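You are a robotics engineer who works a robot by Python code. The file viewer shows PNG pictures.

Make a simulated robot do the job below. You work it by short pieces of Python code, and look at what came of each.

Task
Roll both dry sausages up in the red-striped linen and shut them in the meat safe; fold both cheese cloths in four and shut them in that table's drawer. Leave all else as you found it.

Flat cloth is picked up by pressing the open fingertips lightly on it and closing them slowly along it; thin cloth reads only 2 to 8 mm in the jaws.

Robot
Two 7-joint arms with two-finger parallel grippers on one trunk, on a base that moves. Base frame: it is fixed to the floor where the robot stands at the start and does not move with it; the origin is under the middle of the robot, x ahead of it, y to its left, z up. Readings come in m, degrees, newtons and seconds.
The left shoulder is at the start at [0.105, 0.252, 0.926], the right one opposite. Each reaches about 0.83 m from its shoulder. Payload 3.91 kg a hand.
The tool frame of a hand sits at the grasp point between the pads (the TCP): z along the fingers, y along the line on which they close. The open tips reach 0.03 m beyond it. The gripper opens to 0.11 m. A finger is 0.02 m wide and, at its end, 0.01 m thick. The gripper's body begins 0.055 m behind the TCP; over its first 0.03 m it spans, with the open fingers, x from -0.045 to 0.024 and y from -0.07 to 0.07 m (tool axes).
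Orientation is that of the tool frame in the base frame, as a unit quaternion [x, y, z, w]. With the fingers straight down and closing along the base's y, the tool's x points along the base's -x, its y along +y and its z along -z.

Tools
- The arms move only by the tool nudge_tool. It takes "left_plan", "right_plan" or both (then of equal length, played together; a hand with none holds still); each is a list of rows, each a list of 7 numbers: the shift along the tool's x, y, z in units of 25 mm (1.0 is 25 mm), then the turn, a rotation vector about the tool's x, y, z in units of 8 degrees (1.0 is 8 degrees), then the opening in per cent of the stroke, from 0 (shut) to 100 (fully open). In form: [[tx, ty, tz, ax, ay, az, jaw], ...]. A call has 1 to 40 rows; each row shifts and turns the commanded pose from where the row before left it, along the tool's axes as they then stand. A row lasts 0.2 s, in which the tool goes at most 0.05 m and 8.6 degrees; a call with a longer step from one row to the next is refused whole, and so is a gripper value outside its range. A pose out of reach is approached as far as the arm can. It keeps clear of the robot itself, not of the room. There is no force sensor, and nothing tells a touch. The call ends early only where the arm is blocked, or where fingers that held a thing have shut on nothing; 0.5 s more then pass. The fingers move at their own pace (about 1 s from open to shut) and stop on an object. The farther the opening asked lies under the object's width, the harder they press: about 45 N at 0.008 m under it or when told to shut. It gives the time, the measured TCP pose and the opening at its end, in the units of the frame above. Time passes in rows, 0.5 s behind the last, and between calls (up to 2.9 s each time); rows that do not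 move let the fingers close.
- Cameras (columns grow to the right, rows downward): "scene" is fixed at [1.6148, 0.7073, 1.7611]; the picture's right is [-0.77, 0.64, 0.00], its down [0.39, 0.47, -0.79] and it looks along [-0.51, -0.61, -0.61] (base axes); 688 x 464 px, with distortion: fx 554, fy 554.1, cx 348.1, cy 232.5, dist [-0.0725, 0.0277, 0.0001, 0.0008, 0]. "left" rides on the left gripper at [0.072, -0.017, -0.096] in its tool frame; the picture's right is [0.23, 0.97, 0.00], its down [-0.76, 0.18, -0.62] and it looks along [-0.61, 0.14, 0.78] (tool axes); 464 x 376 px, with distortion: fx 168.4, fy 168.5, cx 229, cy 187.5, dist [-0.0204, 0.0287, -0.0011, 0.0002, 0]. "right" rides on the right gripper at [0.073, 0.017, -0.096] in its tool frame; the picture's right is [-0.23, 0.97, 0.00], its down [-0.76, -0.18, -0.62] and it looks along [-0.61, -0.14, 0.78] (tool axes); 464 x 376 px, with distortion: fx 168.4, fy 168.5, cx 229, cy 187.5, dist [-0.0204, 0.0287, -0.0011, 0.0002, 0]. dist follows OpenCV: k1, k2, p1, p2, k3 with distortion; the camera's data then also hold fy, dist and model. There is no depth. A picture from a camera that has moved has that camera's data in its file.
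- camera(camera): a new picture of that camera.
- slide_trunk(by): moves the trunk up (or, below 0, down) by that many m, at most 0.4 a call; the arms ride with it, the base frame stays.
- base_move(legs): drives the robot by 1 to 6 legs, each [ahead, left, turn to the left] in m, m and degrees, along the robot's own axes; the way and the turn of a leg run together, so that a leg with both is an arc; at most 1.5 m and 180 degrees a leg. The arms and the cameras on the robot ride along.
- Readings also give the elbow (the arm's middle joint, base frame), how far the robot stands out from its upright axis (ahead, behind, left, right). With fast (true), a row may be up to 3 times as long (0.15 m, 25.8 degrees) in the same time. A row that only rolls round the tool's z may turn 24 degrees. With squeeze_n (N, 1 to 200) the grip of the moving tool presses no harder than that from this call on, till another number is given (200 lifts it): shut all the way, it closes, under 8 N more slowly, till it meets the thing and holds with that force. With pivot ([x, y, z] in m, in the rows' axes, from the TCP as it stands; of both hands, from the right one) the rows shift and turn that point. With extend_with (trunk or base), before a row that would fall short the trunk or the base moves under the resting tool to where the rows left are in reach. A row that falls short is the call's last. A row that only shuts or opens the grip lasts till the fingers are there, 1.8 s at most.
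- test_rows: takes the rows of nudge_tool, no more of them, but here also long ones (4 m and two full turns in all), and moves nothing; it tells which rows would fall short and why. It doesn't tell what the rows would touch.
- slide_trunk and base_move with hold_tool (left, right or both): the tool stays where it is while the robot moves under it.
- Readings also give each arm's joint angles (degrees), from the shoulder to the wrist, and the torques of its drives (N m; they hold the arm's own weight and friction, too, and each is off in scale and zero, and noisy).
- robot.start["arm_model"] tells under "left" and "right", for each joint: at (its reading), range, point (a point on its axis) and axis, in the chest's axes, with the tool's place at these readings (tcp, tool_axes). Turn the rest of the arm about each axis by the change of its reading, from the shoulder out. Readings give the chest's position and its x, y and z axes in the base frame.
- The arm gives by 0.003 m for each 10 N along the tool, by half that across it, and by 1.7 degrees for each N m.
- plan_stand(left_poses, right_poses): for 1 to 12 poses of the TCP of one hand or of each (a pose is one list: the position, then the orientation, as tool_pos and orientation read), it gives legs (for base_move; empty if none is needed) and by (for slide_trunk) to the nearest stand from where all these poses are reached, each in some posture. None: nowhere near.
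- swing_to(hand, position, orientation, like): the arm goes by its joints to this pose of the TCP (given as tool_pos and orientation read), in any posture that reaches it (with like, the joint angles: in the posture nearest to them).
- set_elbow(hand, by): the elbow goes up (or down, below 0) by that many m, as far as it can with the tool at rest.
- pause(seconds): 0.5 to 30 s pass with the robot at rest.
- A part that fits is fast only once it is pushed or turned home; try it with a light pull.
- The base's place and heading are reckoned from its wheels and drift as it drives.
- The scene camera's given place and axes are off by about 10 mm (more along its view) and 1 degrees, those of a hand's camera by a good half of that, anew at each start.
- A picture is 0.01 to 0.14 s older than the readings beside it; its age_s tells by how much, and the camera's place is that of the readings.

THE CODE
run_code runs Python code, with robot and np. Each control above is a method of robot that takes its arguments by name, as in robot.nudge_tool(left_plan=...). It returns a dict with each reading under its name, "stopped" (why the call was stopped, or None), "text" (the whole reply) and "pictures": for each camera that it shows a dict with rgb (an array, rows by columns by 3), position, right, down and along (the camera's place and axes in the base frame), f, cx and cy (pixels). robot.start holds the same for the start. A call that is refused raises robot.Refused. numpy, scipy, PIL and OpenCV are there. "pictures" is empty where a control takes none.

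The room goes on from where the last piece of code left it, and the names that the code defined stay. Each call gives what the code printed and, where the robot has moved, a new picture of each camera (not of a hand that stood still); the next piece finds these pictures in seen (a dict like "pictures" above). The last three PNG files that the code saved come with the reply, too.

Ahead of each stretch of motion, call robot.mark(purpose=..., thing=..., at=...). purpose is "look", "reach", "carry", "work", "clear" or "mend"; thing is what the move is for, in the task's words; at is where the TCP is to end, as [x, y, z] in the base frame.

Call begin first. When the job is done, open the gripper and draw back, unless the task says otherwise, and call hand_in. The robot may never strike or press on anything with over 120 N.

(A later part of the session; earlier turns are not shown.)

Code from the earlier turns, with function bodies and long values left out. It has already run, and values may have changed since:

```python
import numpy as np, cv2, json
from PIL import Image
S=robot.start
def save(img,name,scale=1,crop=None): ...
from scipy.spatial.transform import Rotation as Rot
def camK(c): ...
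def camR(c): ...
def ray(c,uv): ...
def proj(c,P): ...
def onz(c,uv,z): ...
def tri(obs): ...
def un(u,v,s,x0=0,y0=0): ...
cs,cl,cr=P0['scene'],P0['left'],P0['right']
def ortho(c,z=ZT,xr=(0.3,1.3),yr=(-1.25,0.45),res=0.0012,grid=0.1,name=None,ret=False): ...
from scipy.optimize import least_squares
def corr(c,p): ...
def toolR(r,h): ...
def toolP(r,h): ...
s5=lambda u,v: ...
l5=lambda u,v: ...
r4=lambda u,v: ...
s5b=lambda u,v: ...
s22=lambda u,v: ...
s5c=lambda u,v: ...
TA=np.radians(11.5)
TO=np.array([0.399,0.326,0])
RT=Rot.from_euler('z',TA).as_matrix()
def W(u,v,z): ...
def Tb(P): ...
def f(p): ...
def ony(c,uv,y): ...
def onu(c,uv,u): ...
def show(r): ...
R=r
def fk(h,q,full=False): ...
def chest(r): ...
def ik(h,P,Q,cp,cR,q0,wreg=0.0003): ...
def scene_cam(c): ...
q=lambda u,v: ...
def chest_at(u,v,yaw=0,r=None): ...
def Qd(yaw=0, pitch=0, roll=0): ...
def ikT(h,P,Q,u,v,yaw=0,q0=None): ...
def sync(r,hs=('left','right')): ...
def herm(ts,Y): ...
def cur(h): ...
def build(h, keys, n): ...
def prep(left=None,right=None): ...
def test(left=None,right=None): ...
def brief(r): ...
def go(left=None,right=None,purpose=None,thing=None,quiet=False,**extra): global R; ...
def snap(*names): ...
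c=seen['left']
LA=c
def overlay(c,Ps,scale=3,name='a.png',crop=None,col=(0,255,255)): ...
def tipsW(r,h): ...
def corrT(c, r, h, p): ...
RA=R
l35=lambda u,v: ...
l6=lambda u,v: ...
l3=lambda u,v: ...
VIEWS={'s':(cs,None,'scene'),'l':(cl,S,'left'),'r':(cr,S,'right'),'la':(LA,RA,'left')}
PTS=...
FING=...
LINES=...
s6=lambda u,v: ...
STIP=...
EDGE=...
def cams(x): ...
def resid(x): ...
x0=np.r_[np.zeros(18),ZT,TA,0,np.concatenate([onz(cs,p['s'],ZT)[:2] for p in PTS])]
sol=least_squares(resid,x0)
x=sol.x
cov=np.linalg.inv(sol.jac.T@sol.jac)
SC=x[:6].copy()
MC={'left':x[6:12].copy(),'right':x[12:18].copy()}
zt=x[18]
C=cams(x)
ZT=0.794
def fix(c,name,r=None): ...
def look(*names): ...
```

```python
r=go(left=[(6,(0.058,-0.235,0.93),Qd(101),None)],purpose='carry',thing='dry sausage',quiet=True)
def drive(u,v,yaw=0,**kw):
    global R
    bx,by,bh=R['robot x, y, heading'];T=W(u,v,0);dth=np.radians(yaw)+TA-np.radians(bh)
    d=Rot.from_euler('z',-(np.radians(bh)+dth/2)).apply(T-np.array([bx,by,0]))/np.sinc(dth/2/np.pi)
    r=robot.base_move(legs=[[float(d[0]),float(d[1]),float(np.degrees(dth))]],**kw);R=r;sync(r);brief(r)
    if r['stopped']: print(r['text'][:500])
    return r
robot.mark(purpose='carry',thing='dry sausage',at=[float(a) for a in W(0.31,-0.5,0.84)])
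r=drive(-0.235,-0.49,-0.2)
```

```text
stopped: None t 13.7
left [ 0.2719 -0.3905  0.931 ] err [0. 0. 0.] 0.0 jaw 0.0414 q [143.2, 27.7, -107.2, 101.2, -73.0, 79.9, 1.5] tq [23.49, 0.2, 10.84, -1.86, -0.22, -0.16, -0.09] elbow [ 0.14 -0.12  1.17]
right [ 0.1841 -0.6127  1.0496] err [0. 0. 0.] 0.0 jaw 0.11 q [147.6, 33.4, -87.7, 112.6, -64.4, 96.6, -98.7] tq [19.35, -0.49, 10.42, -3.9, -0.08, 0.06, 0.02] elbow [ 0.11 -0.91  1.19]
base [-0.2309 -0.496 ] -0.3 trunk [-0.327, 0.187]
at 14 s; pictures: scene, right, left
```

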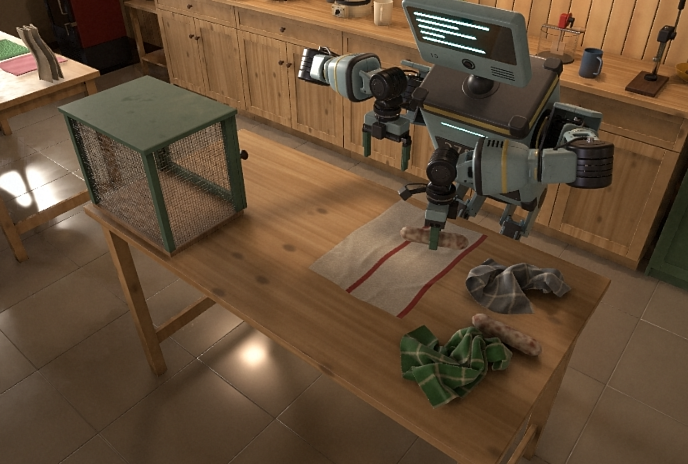

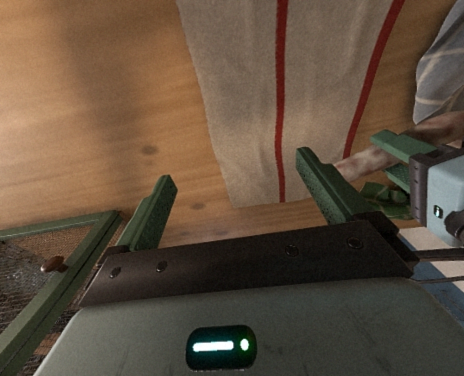

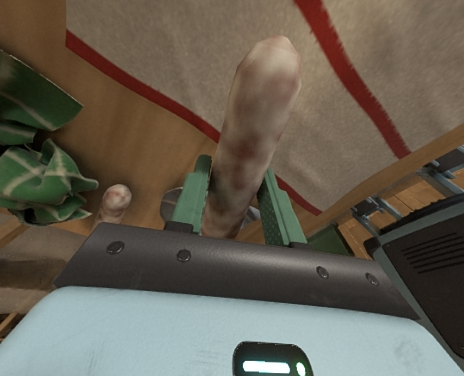

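```python
TO0=TO.copy();RT0=RT.copy()
def toT(c,TO_,RT_):
    c=dict(c);c['position']=RT_.T@(np.array(c['position'])-TO_)
    for k in ('right','down','along'): c[k]=RT_.T@np.array(c[k])
    return c
def fix(c,name,r=None):
    return toT(corr(c,SC),TO0,RT0) if name=='scene' else toT(corrT(c,r or R,name,MC[name]),TO,RT)
s_,l_,r_=look('scene','left','right')
ims=[ortho(c,z=ZT,xr=(-0.05,0.72),yr=(-1.0,0.05),res=0.0015,ret=True) for c in (fix(cs,'scene'),s_,l_,r_)]
Image.fromarray(np.vstack([np.hstack(ims[:2]),np.hstack(ims[2:])])).save('a.png')
save(r_['rgb'],'b.png',4,(0,0,464,330));save(l_['rgb'],'c.png',3)
```

```text
at 14 s; pictures: a.png, b.png, c.png
```

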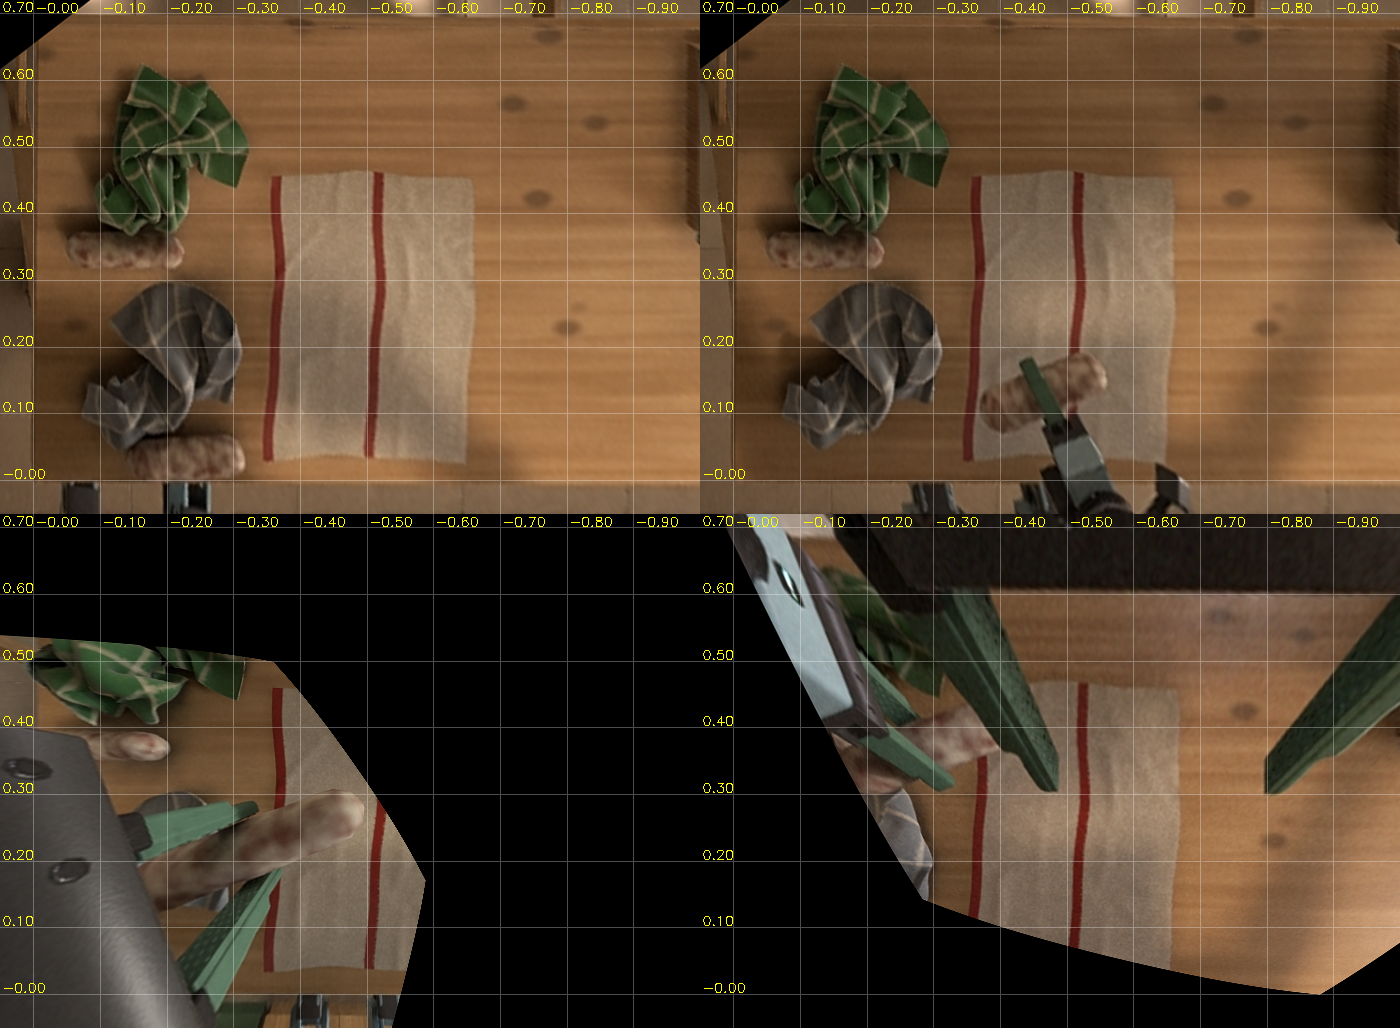

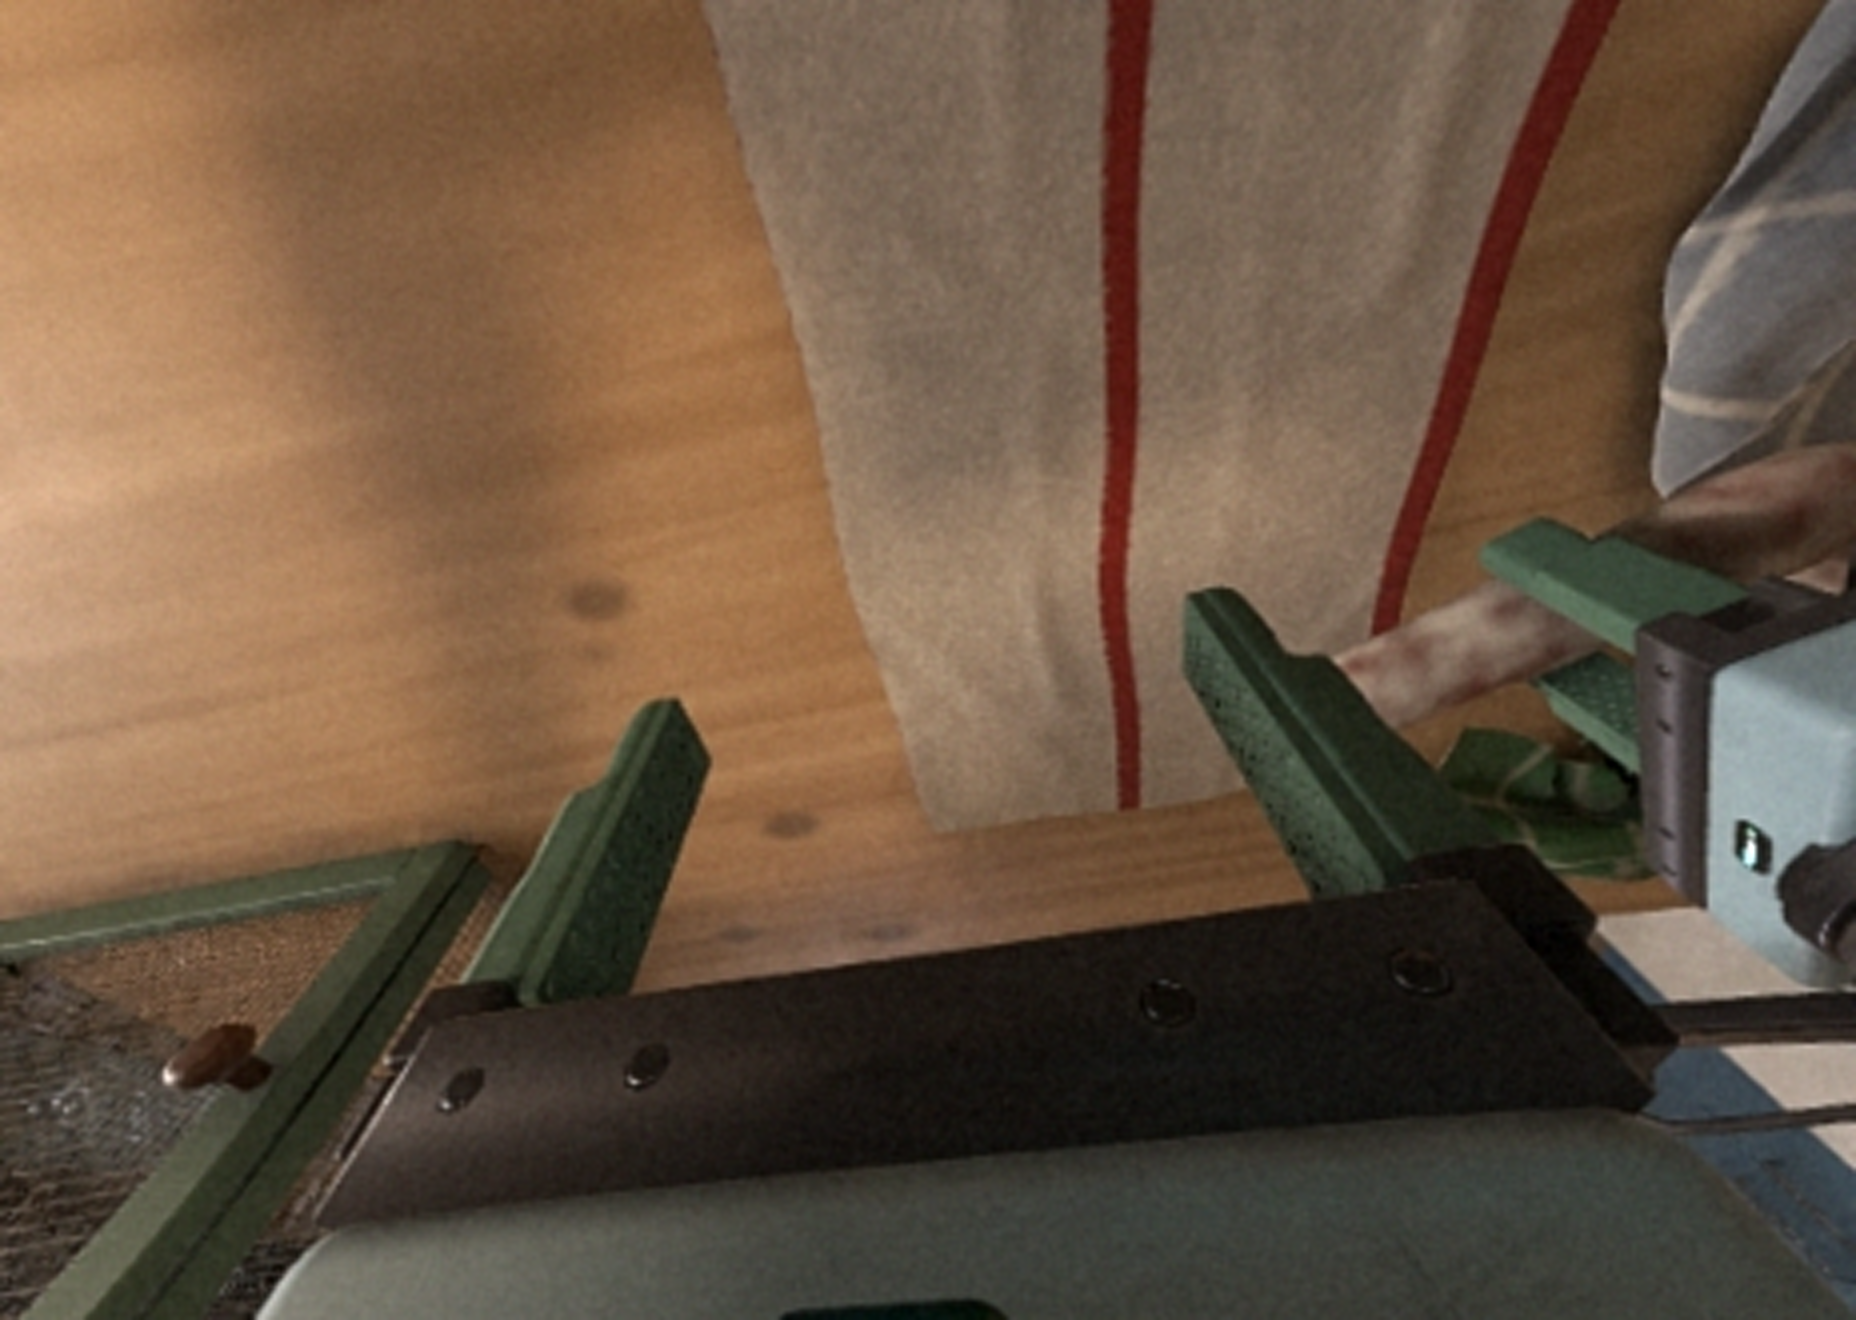

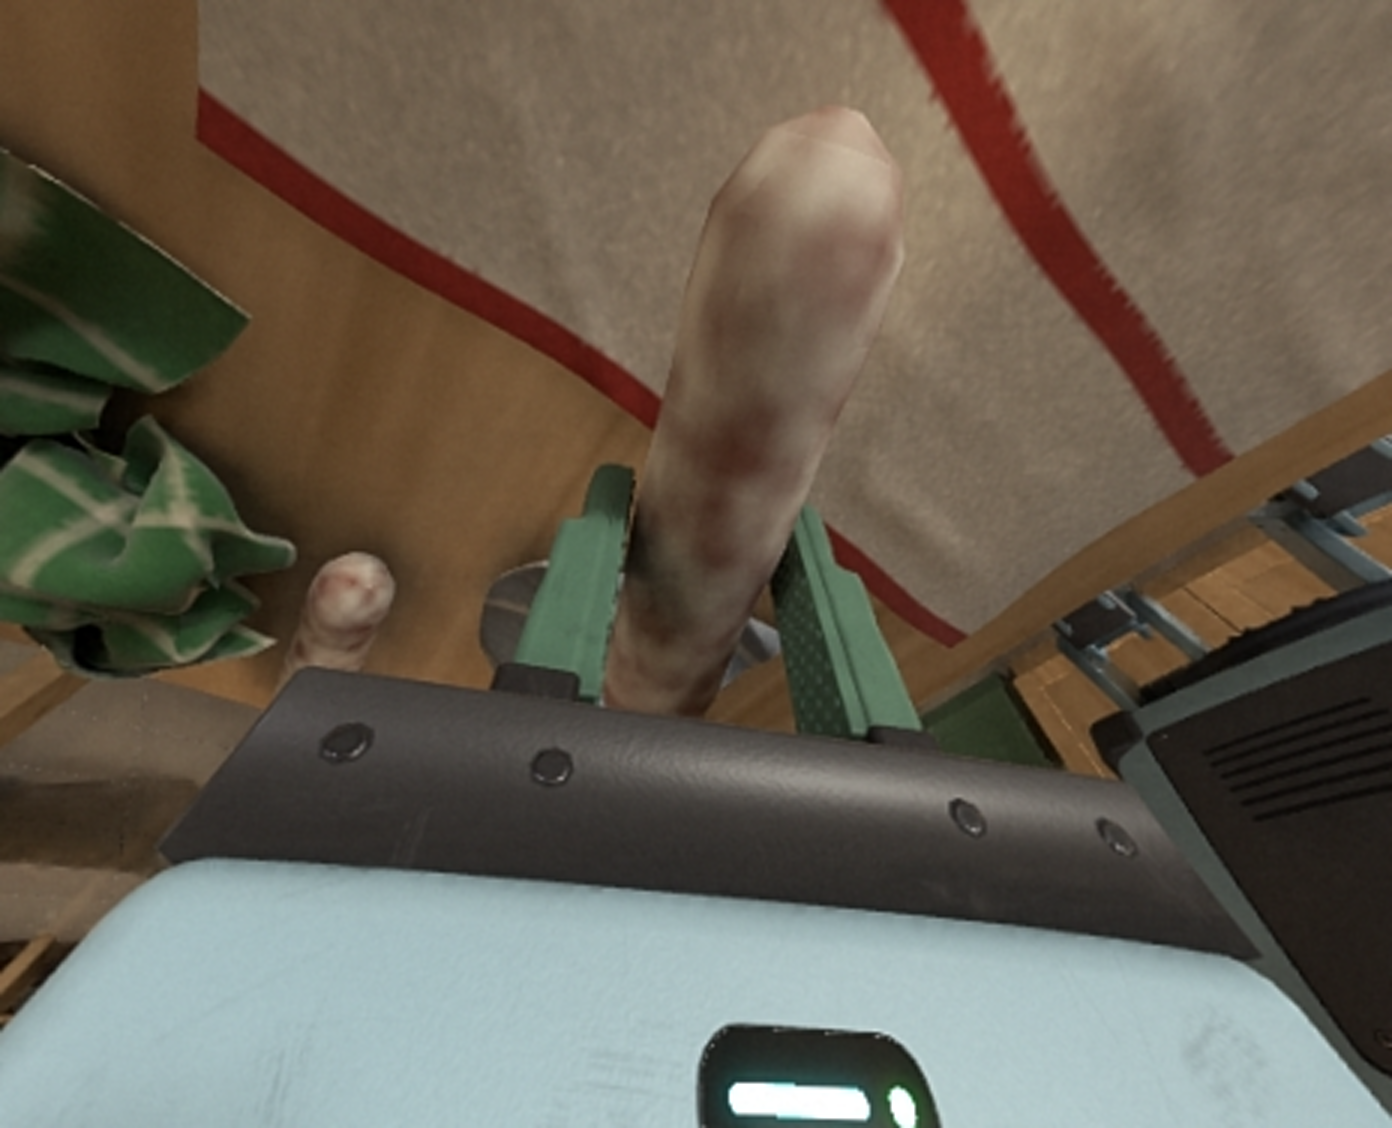

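```python
# take up the small drift
TO=TO+RT@np.array([0.004,-0.004,0])
L=[(9,(0.316,-0.508,0.875),Qd(90),None),(15,(0.316,-0.510,ZT+0.042),Qd(90),None)]
Rr=[(15,(0.33,-0.76,0.97),Qd(-85),0.06)]
t=test(left=L,right=Rr)
```

```text
every row is in reach
at 14 s; pictures: scene
```

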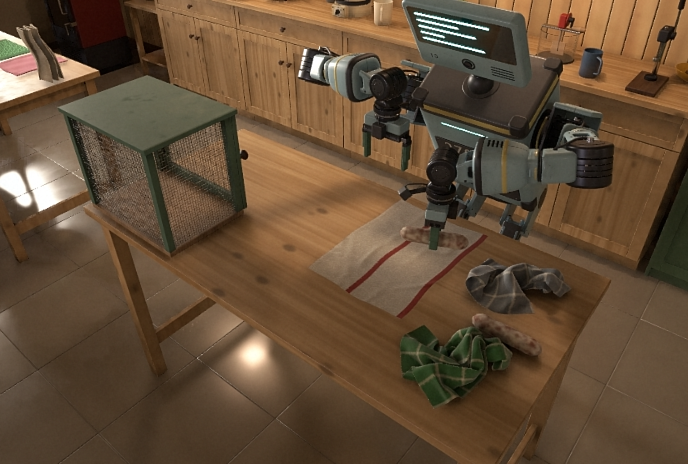

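```python
r=go(left=L,right=Rr,purpose='carry',thing='dry sausage')
r=go(left=[(1,None,None,0.056)],purpose='clear',thing='dry sausage',quiet=True)
r=go(left=[(4,(0.316,-0.505,0.90),None,0.06),(10,(0.345,-0.30,0.945),None,0.066),(16,(0.360,-0.135,0.90),Qd(90),0.066)],purpose='reach',thing='second dry sausage')
s_,l_,r_=look('scene','left','right')
save(l_['rgb'],'a.png',3);save(r_['rgb'],'b.png',3)
ortho(s_,z=ZT+.02,xr=(-0.05,0.72),yr=(-1.0,0.05),res=0.001,name='c.png')
```

```text
stopped: None t 17.3
left [ 0.317  -0.5106  0.8355] err [ 0.001  -0.0006 -0.0005] 0.3 jaw 0.0414 q [129.4, 4.4, -108.0, 74.1, -77.7, 75.6, -22.4] tq [26.58, 0.36, 10.25, -1.66, -0.11, 0.03, -0.12] elbow [ 0.18 -0.25  1.1 ]
right [ 0.3312 -0.7609  0.9692] err [ 0.0012 -0.0009 -0.0008] 0.4 jaw 0.06 q [142.1, 42.8, -103.4, 88.4, -75.6, 91.1, -51.4] tq [22.6, -1.51, 11.85, -2.28, -0.02, -0.02, -0.02] elbow [ 0.09 -0.95  1.15]
base [-0.2345 -0.4924] -0.3 trunk [-0.327, 0.187]
stopped: None t 21.5
left [ 0.3608 -0.1357  0.9001] err [ 0.0008 -0.0007  0.0001] 0.2 jaw 0.0654 q [136.3, 49.0, -108.3, 80.5, -79.6, 84.4, -60.0] tq [23.11, -1.82, 10.02, -0.95, -0.24, 0.05, -0.05] elbow [ 0.08 -0.01  1.11]
right [ 0.331  -0.7606  0.9693] err [ 0.001  -0.0006 -0.0007] 0.4 jaw 0.06 q [141.9, 42.8, -103.4, 88.5, -75.7, 91.0, -51.4] tq [23.13, -1.67, 11.73, -2.67, 0.03, 0.08, -0.01] elbow [ 0.09 -0.95  1.15]
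base [-0.2345 -0.4924] -0.3 trunk [-0.327, 0.187]
at 21 s; pictures: scene, right, left, a.png, b.png, c.png
```

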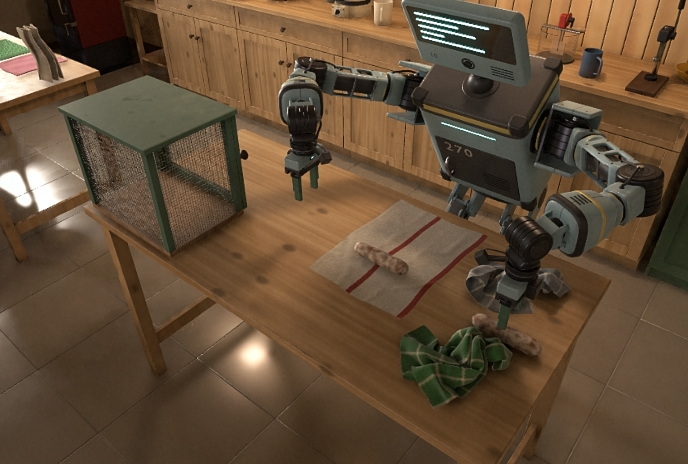

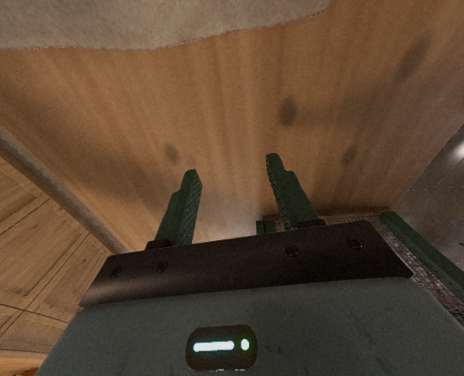

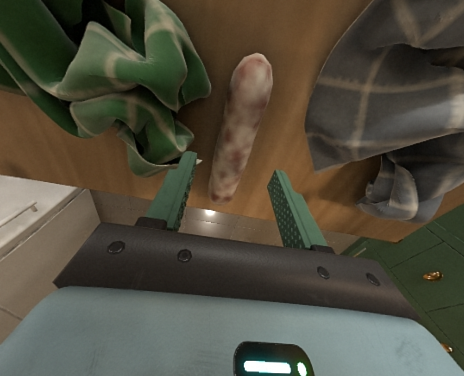

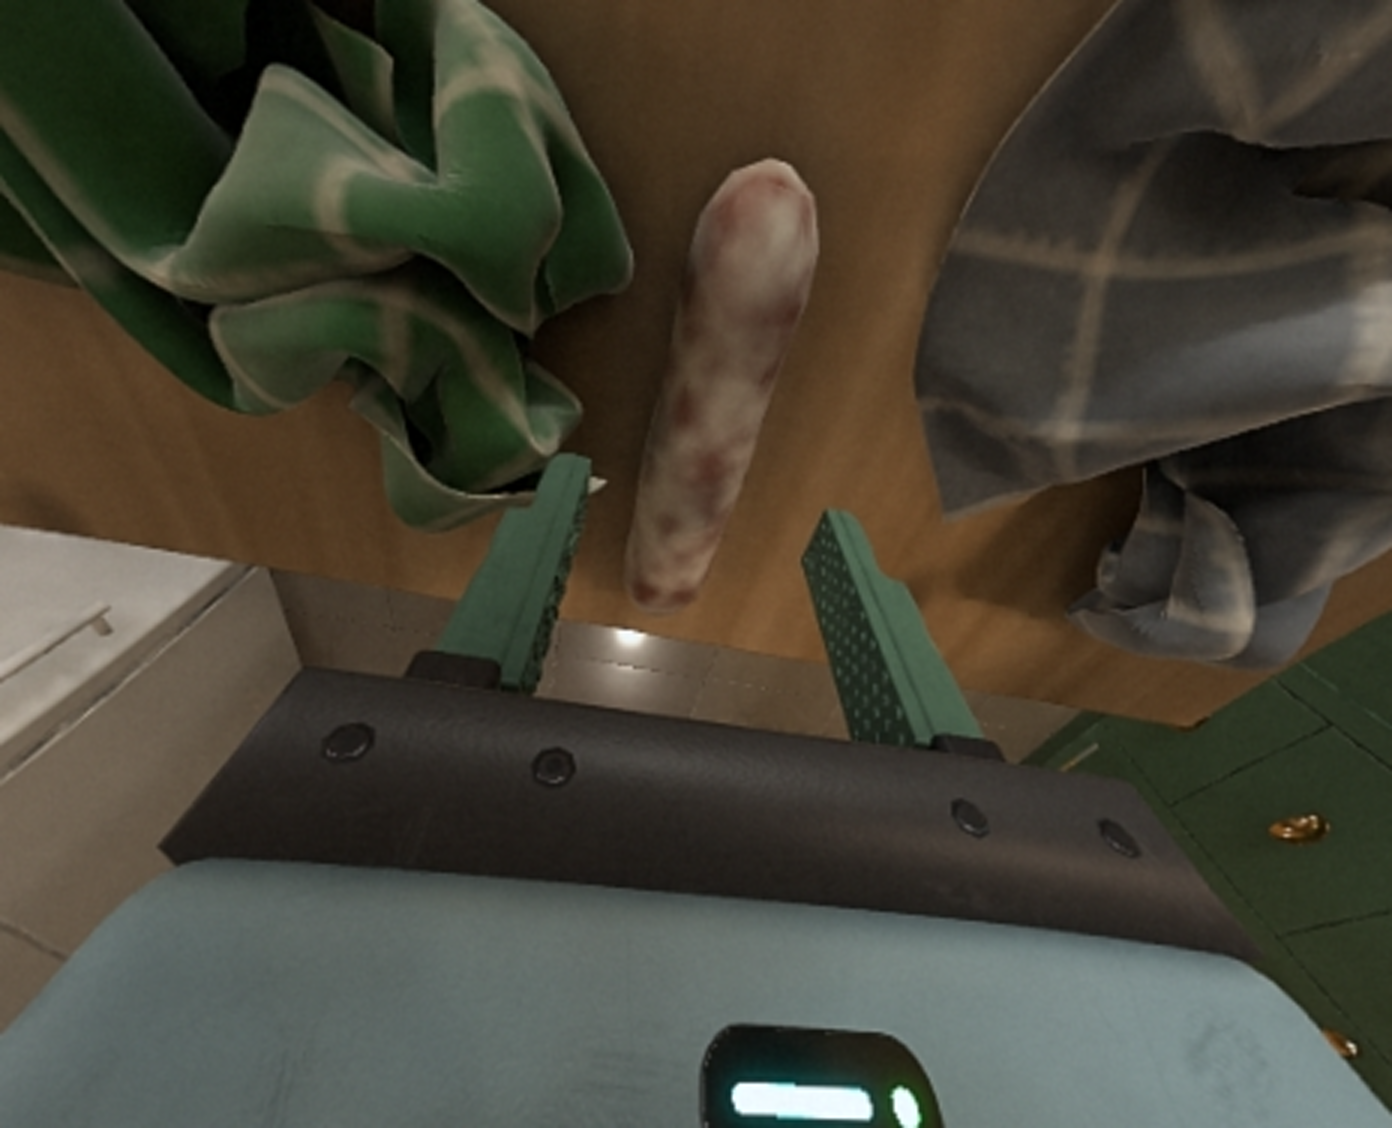

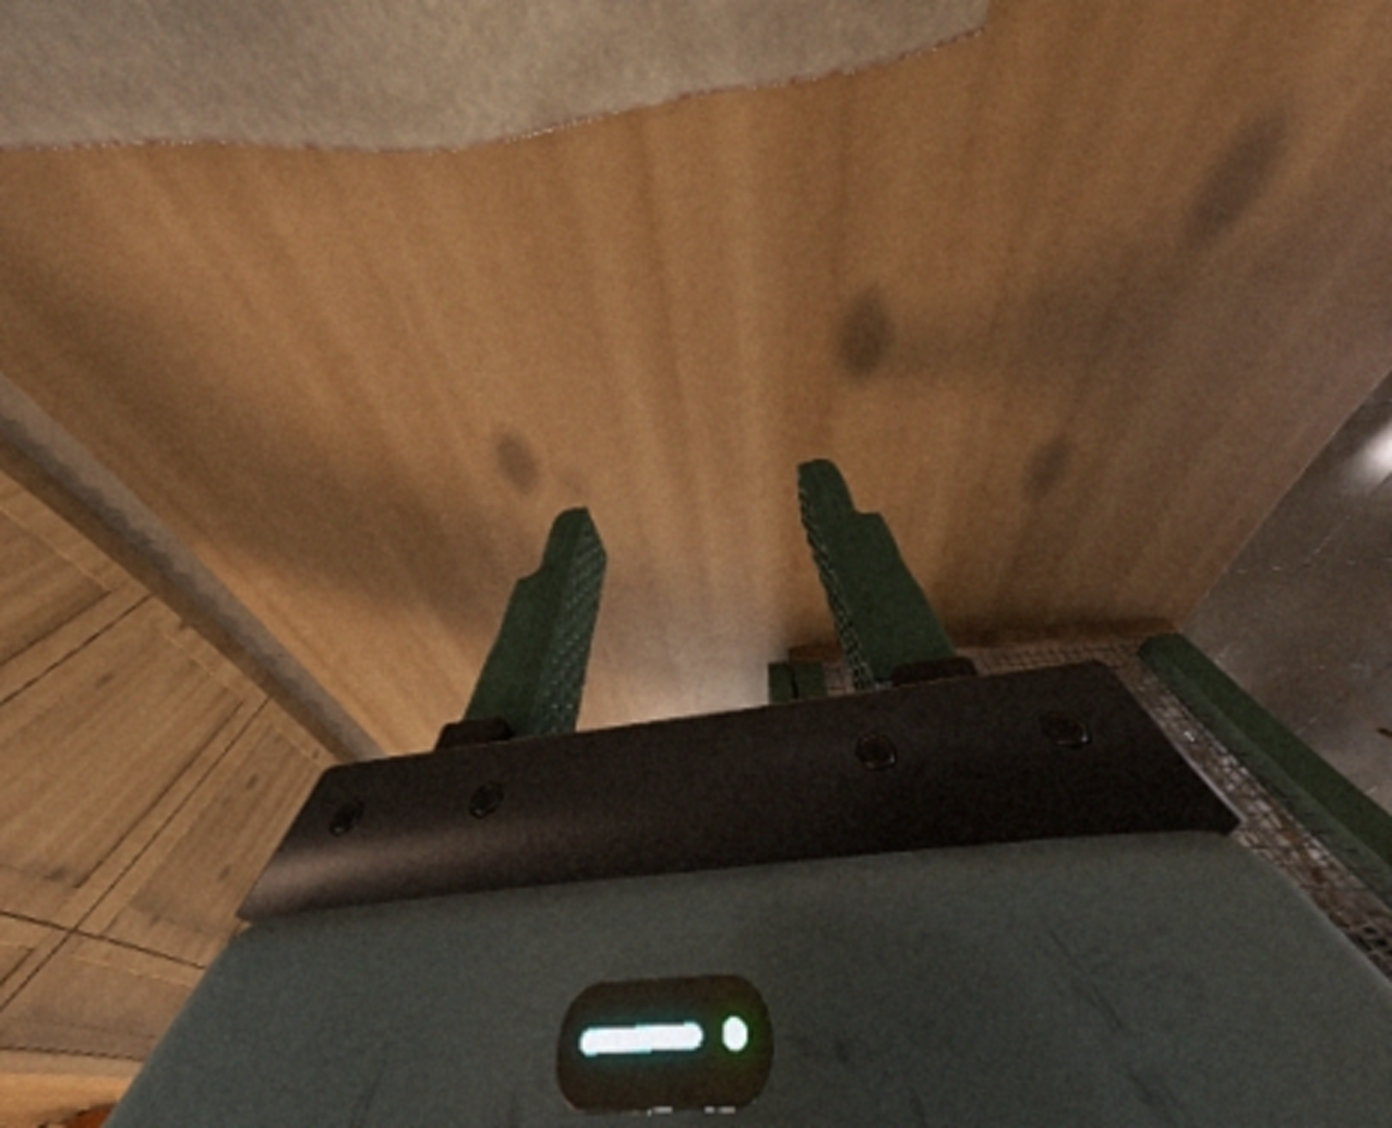

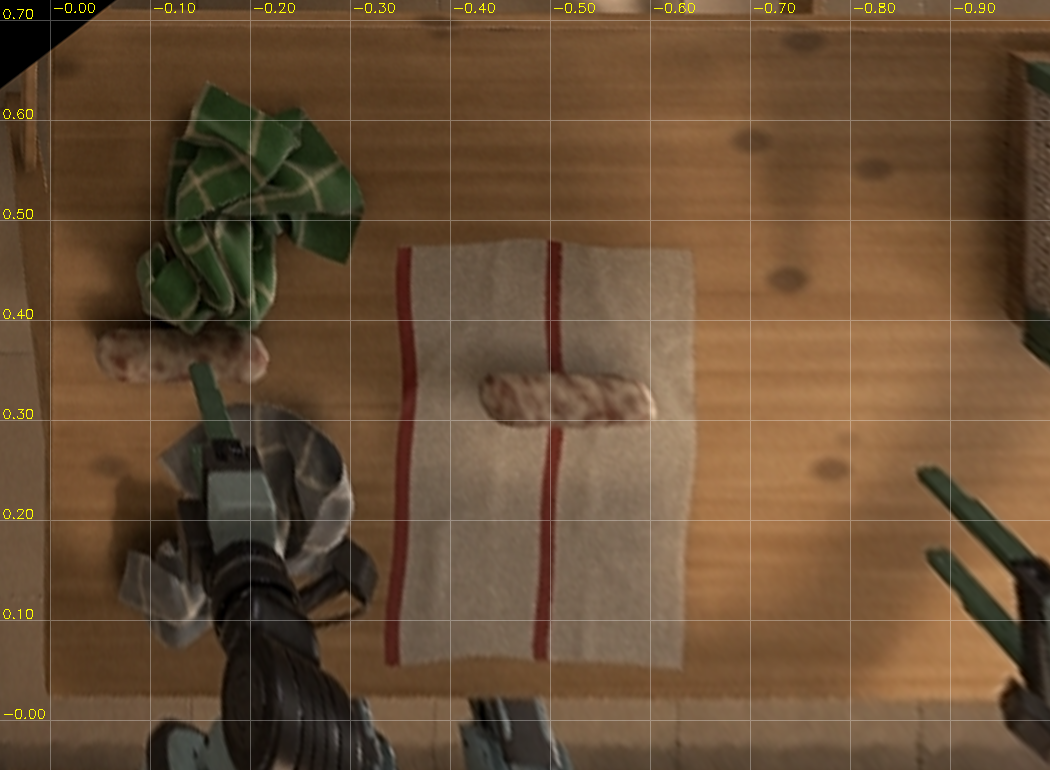

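```python
for uv in [(680,305),(803,315),(655,420),(760,435),(632,540),(712,555),(772,158),(662,612)]: print(onz(l_,l3(*uv),ZT+.02))
for n,uv in [('tip1',(633,265)),('tip2',(582,408)),('tip3',(606,482))]: print(n,onz(l_,l3(*uv),ZT+.01),onz(l_,l3(*uv),ZT+.04))
LB=l_
```

```text
[ 0.3775 -0.1763  0.814 ]
[ 0.3382 -0.1825  0.814 ]
[ 0.378  -0.1369  0.814 ]
[ 0.3387 -0.1401  0.814 ]
[ 0.3774 -0.0814  0.814 ]
[ 0.3417 -0.0815  0.814 ]
[ 0.3609 -0.2174  0.814 ]
[ 0.3563 -0.0422  0.814 ]
tip1 [ 0.3945 -0.1823  0.804 ] [ 0.3926 -0.187   0.834 ]
tip2 [ 0.4057 -0.131   0.804 ] [ 0.4021 -0.1439  0.834 ]
tip3 [ 0.3926 -0.1013  0.804 ] [ 0.3911 -0.1189  0.834 ]
at 21 s; pictures: none, as the robot has not moved
```

```python
r=go(left=[(2,(0.3578,-0.133,0.882),None,0.054),(6,(0.3578,-0.133,ZT+0.038),Qd(90),0.054)],purpose='reach',thing='second dry sausage',quiet=True)
r=go(left=[(1,None,None,0.0)],squeeze_n=25)
r=go(left=[(5,(0.345,-0.14,0.925),None,None),(12,(0.285,-0.36,0.925),None,None),(18,(0.262,-0.510,0.885),Qd(90),None)],purpose='carry',thing='second dry sausage')
s_,l_=look('scene','left')
save(l_['rgb'],'a.png',3)
ortho(s_,z=ZT+.022,xr=(-0.05,0.72),yr=(-1.0,0.05),res=0.001,name='c.png')
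```

```text
stopped: None t 24.0
left [ 0.3587 -0.1344  0.8324] err [ 0.0009 -0.0014  0.0004] 0.2 jaw 0.0414 q [130.7, 48.9, -111.2, 80.6, -81.9, 76.6, -59.7] tq [22.4, -1.2, 9.56, -1.41, -0.03, 0.12, -0.1] elbow [ 0.08 -0.01  1.09]
right [ 0.3311 -0.7607  0.9693] err [ 0.0011 -0.0007 -0.0007] 0.4 jaw 0.06 q [142.0, 42.8, -103.4, 88.5, -75.7, 91.0, -51.4] tq [22.74, -1.47, 11.84, -2.53, 0.03, 0.07, -0.01] elbow [ 0.09 -0.95  1.15]
base [-0.2345 -0.4924] -0.3 trunk [-0.327, 0.187]
stopped: None t 28.1
left [ 0.2633 -0.5113  0.8845] err [ 0.0013 -0.0013 -0.0005] 0.3 jaw 0.0414 q [135.1, 8.5, -104.6, 88.9, -76.5, 77.9, -12.1] tq [23.81, 1.26, 11.03, -1.68, -0.2, -0.11, -0.13] elbow [ 0.17 -0.22  1.13]
right [ 0.3312 -0.7606  0.9693] err [ 0.0012 -0.0006 -0.0007] 0.4 jaw 0.06 q [142.0, 42.8, -103.4, 88.5, -75.6, 91.1, -51.4] tq [22.63, -1.07, 11.81, -2.66, 0.07, 0.04, -0.01] elbow [ 0.09 -0.95  1.15]
base [-0.2345 -0.4924] -0.3 trunk [-0.327, 0.187]
at 28 s; pictures: scene, left, a.png, c.png
```

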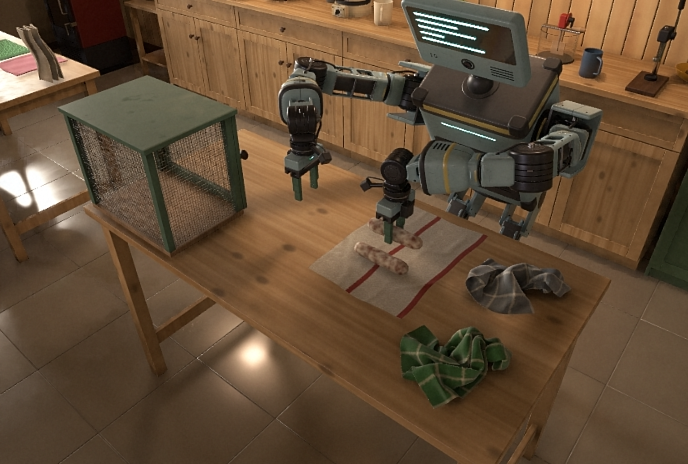

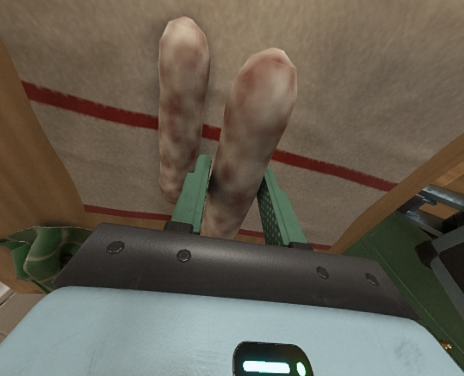

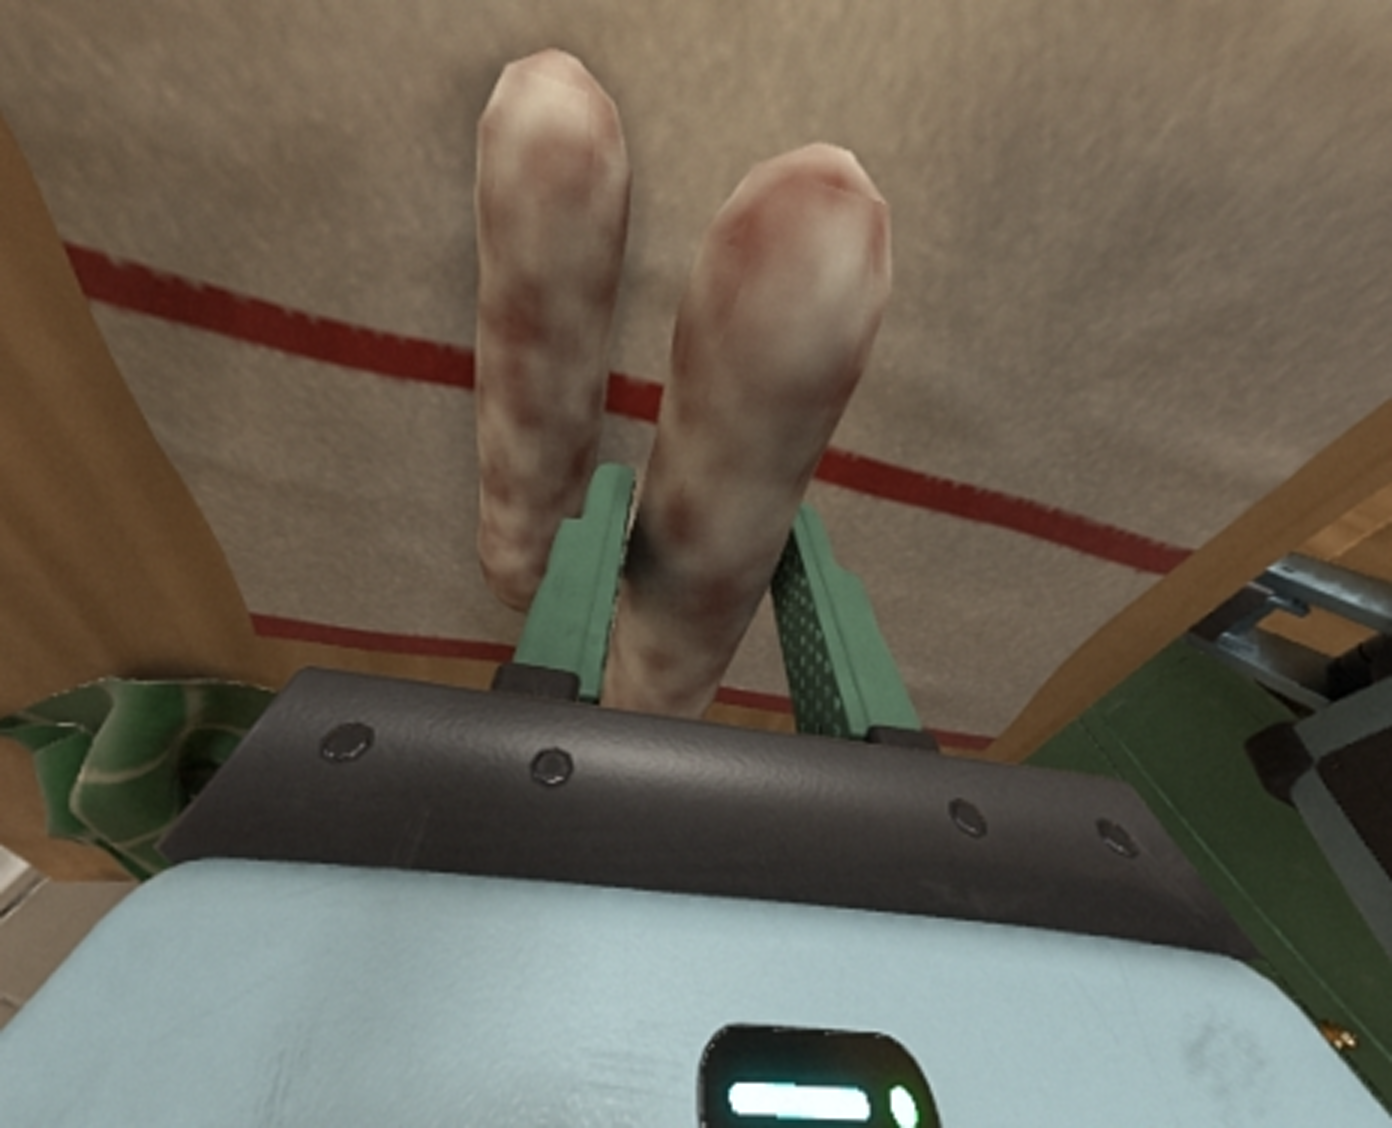

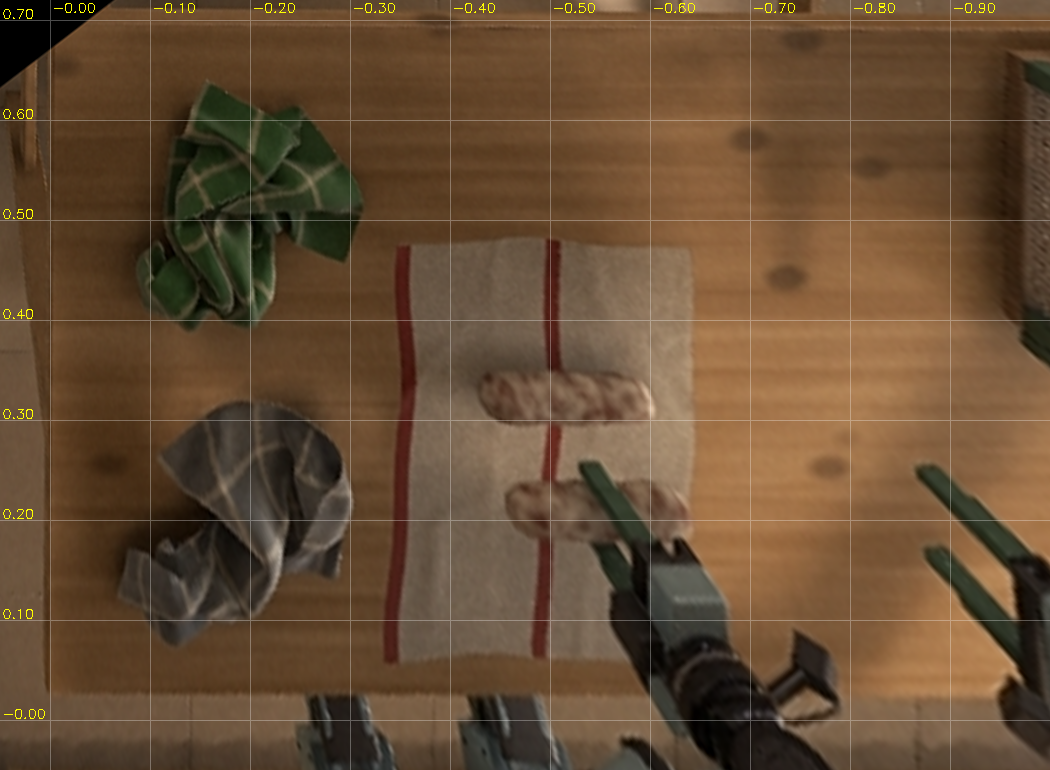

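```python
print([onz(l_,l3(*uv),ZT+.022).round(4) for uv in [(478,300),(615,300),(478,460),(595,460),(553,48),(515,608)]])
print('far edge',[onz(l_,l3(*uv),ZT+.002).round(4) for uv in [(254,634),(215,540),(150,440),(90,300),(10,140)]])
r=go(left=[(5,(0.263,-0.511,ZT+0.042),Qd(90),None)],purpose='carry',thing='second dry sausage')
r=go(left=[(1,None,None,0.047)],purpose='clear',thing='second dry sausage',quiet=True)
L=[(4,(0.263,-0.511,0.895),None,0.047),(14,(0.432,-0.395,0.875),Qd(90),0.04)]
Rr=[(4,(0.345,-0.755,0.96),None,0.055),(14,(0.432,-0.63,0.875),Qd(-90),0.04)]
t=test(left=L,right=Rr)
```

```text
[array([ 0.3372, -0.5432,  0.816 ]), array([ 0.299 , -0.5522,  0.816 ]), array([ 0.3384, -0.4913,  0.816 ]), array([ 0.2986, -0.5006,  0.816 ]), array([ 0.3192, -0.5983,  0.816 ]), array([ 0.3243, -0.4221,  0.816 ])]
far edge [array([ 0.4584, -0.3522,  0.796 ]), array([ 0.4573, -0.413 ,  0.796 ]), array([ 0.4638, -0.4589,  0.796 ]), array([ 0.4598, -0.5071,  0.796 ]), array([ 0.4568, -0.5437,  0.796 ])]
stopped: None t 29.5
left [ 0.2641 -0.5115  0.8355] err [ 0.0011 -0.0005 -0.0005] 0.2 jaw 0.0414 q [130.6, 7.7, -107.4, 88.2, -80.7, 74.2, -11.5] tq [23.86, 0.37, 10.46, -1.15, -0.2, -0.1, -0.08] elbow [ 0.18 -0.23  1.1 ]
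right [ 0.3312 -0.7607  0.9692] err [ 0.0012 -0.0007 -0.0008] 0.4 jaw 0.06 q [142.0, 42.8, -103.4, 88.5, -75.6, 91.1, -51.4] tq [22.9, -1.47, 11.81, -2.68, 0.04, 0.04, 0.0] elbow [ 0.09 -0.95  1.15]
base [-0.2345 -0.4924] -0.3 trunk [-0.327, 0.187]
every row is in reach
at 30 s; pictures: scene, left
```

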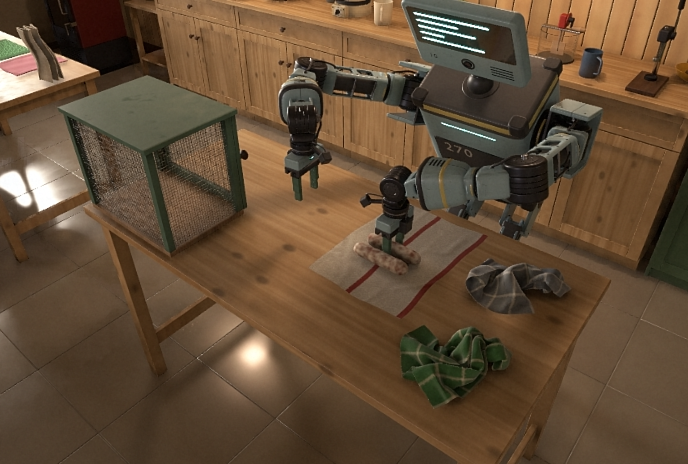

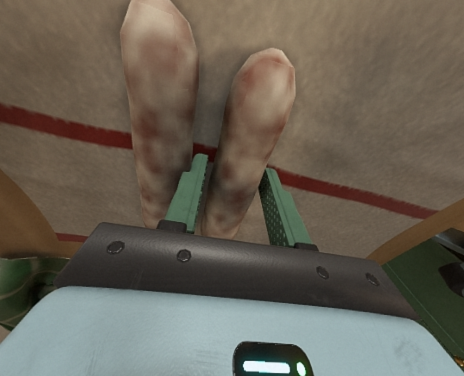

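```python
L=[(4,(0.263,-0.511,0.895),None,0.047),(14,(0.428,-0.387,0.865),Qd(90),0.036)]
Rr=[(4,(0.345,-0.755,0.96),None,0.055),(14,(0.428,-0.634,0.865),Qd(-90),0.036)]
r=go(left=L,right=Rr,purpose='reach',thing='red-striped linen')
s_,l_,r_=look('scene','left','right')
def foot(h,z=None,w=None):
    P,Q=Tb(toolP(R,h)),RT.T@toolR(R,h);w=(w or R[h+'_gripper_width'])/2
    ps=np.array([P+Q@np.array([a,s*(w+b),0.03]) for s in(-1,1) for a in(-.01,.01) for b in (0,.01)])
    if z is not None: ps[:,2]=z
    return ps
overlay(l_,foot('left',ZT+.002),3,'a.png');overlay(r_,foot('right',ZT+.002),3,'b.png')
ortho(s_,z=ZT+.022,xr=(-0.05,0.72),yr=(-1.0,0.05),res=0.001,name='c.png')
```

```text
stopped: None t 33.4
left [ 0.4285 -0.3883  0.8646] err [ 0.0005 -0.0013 -0.0004] 0.2 jaw 0.0354 q [127.6, 10.2, -105.0, 51.6, -76.9, 82.3, -49.8] tq [28.57, 0.33, 7.34, -1.4, -0.18, -0.09, -0.09] elbow [ 0.18 -0.21  1.09]
right [ 0.4284 -0.6347  0.8643] err [ 0.0004 -0.0007 -0.0007] 0.4 jaw 0.0376 q [127.5, 13.6, -104.6, 53.0, -77.5, 83.0, -52.6] tq [28.88, 0.72, 9.18, -1.99, 0.0, -0.07, 0.04] elbow [ 0.17 -0.8   1.09]
base [-0.2345 -0.4924] -0.3 trunk [-0.327, 0.187]
at 33 s; pictures: scene, right, left, a.png, b.png, c.png
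```

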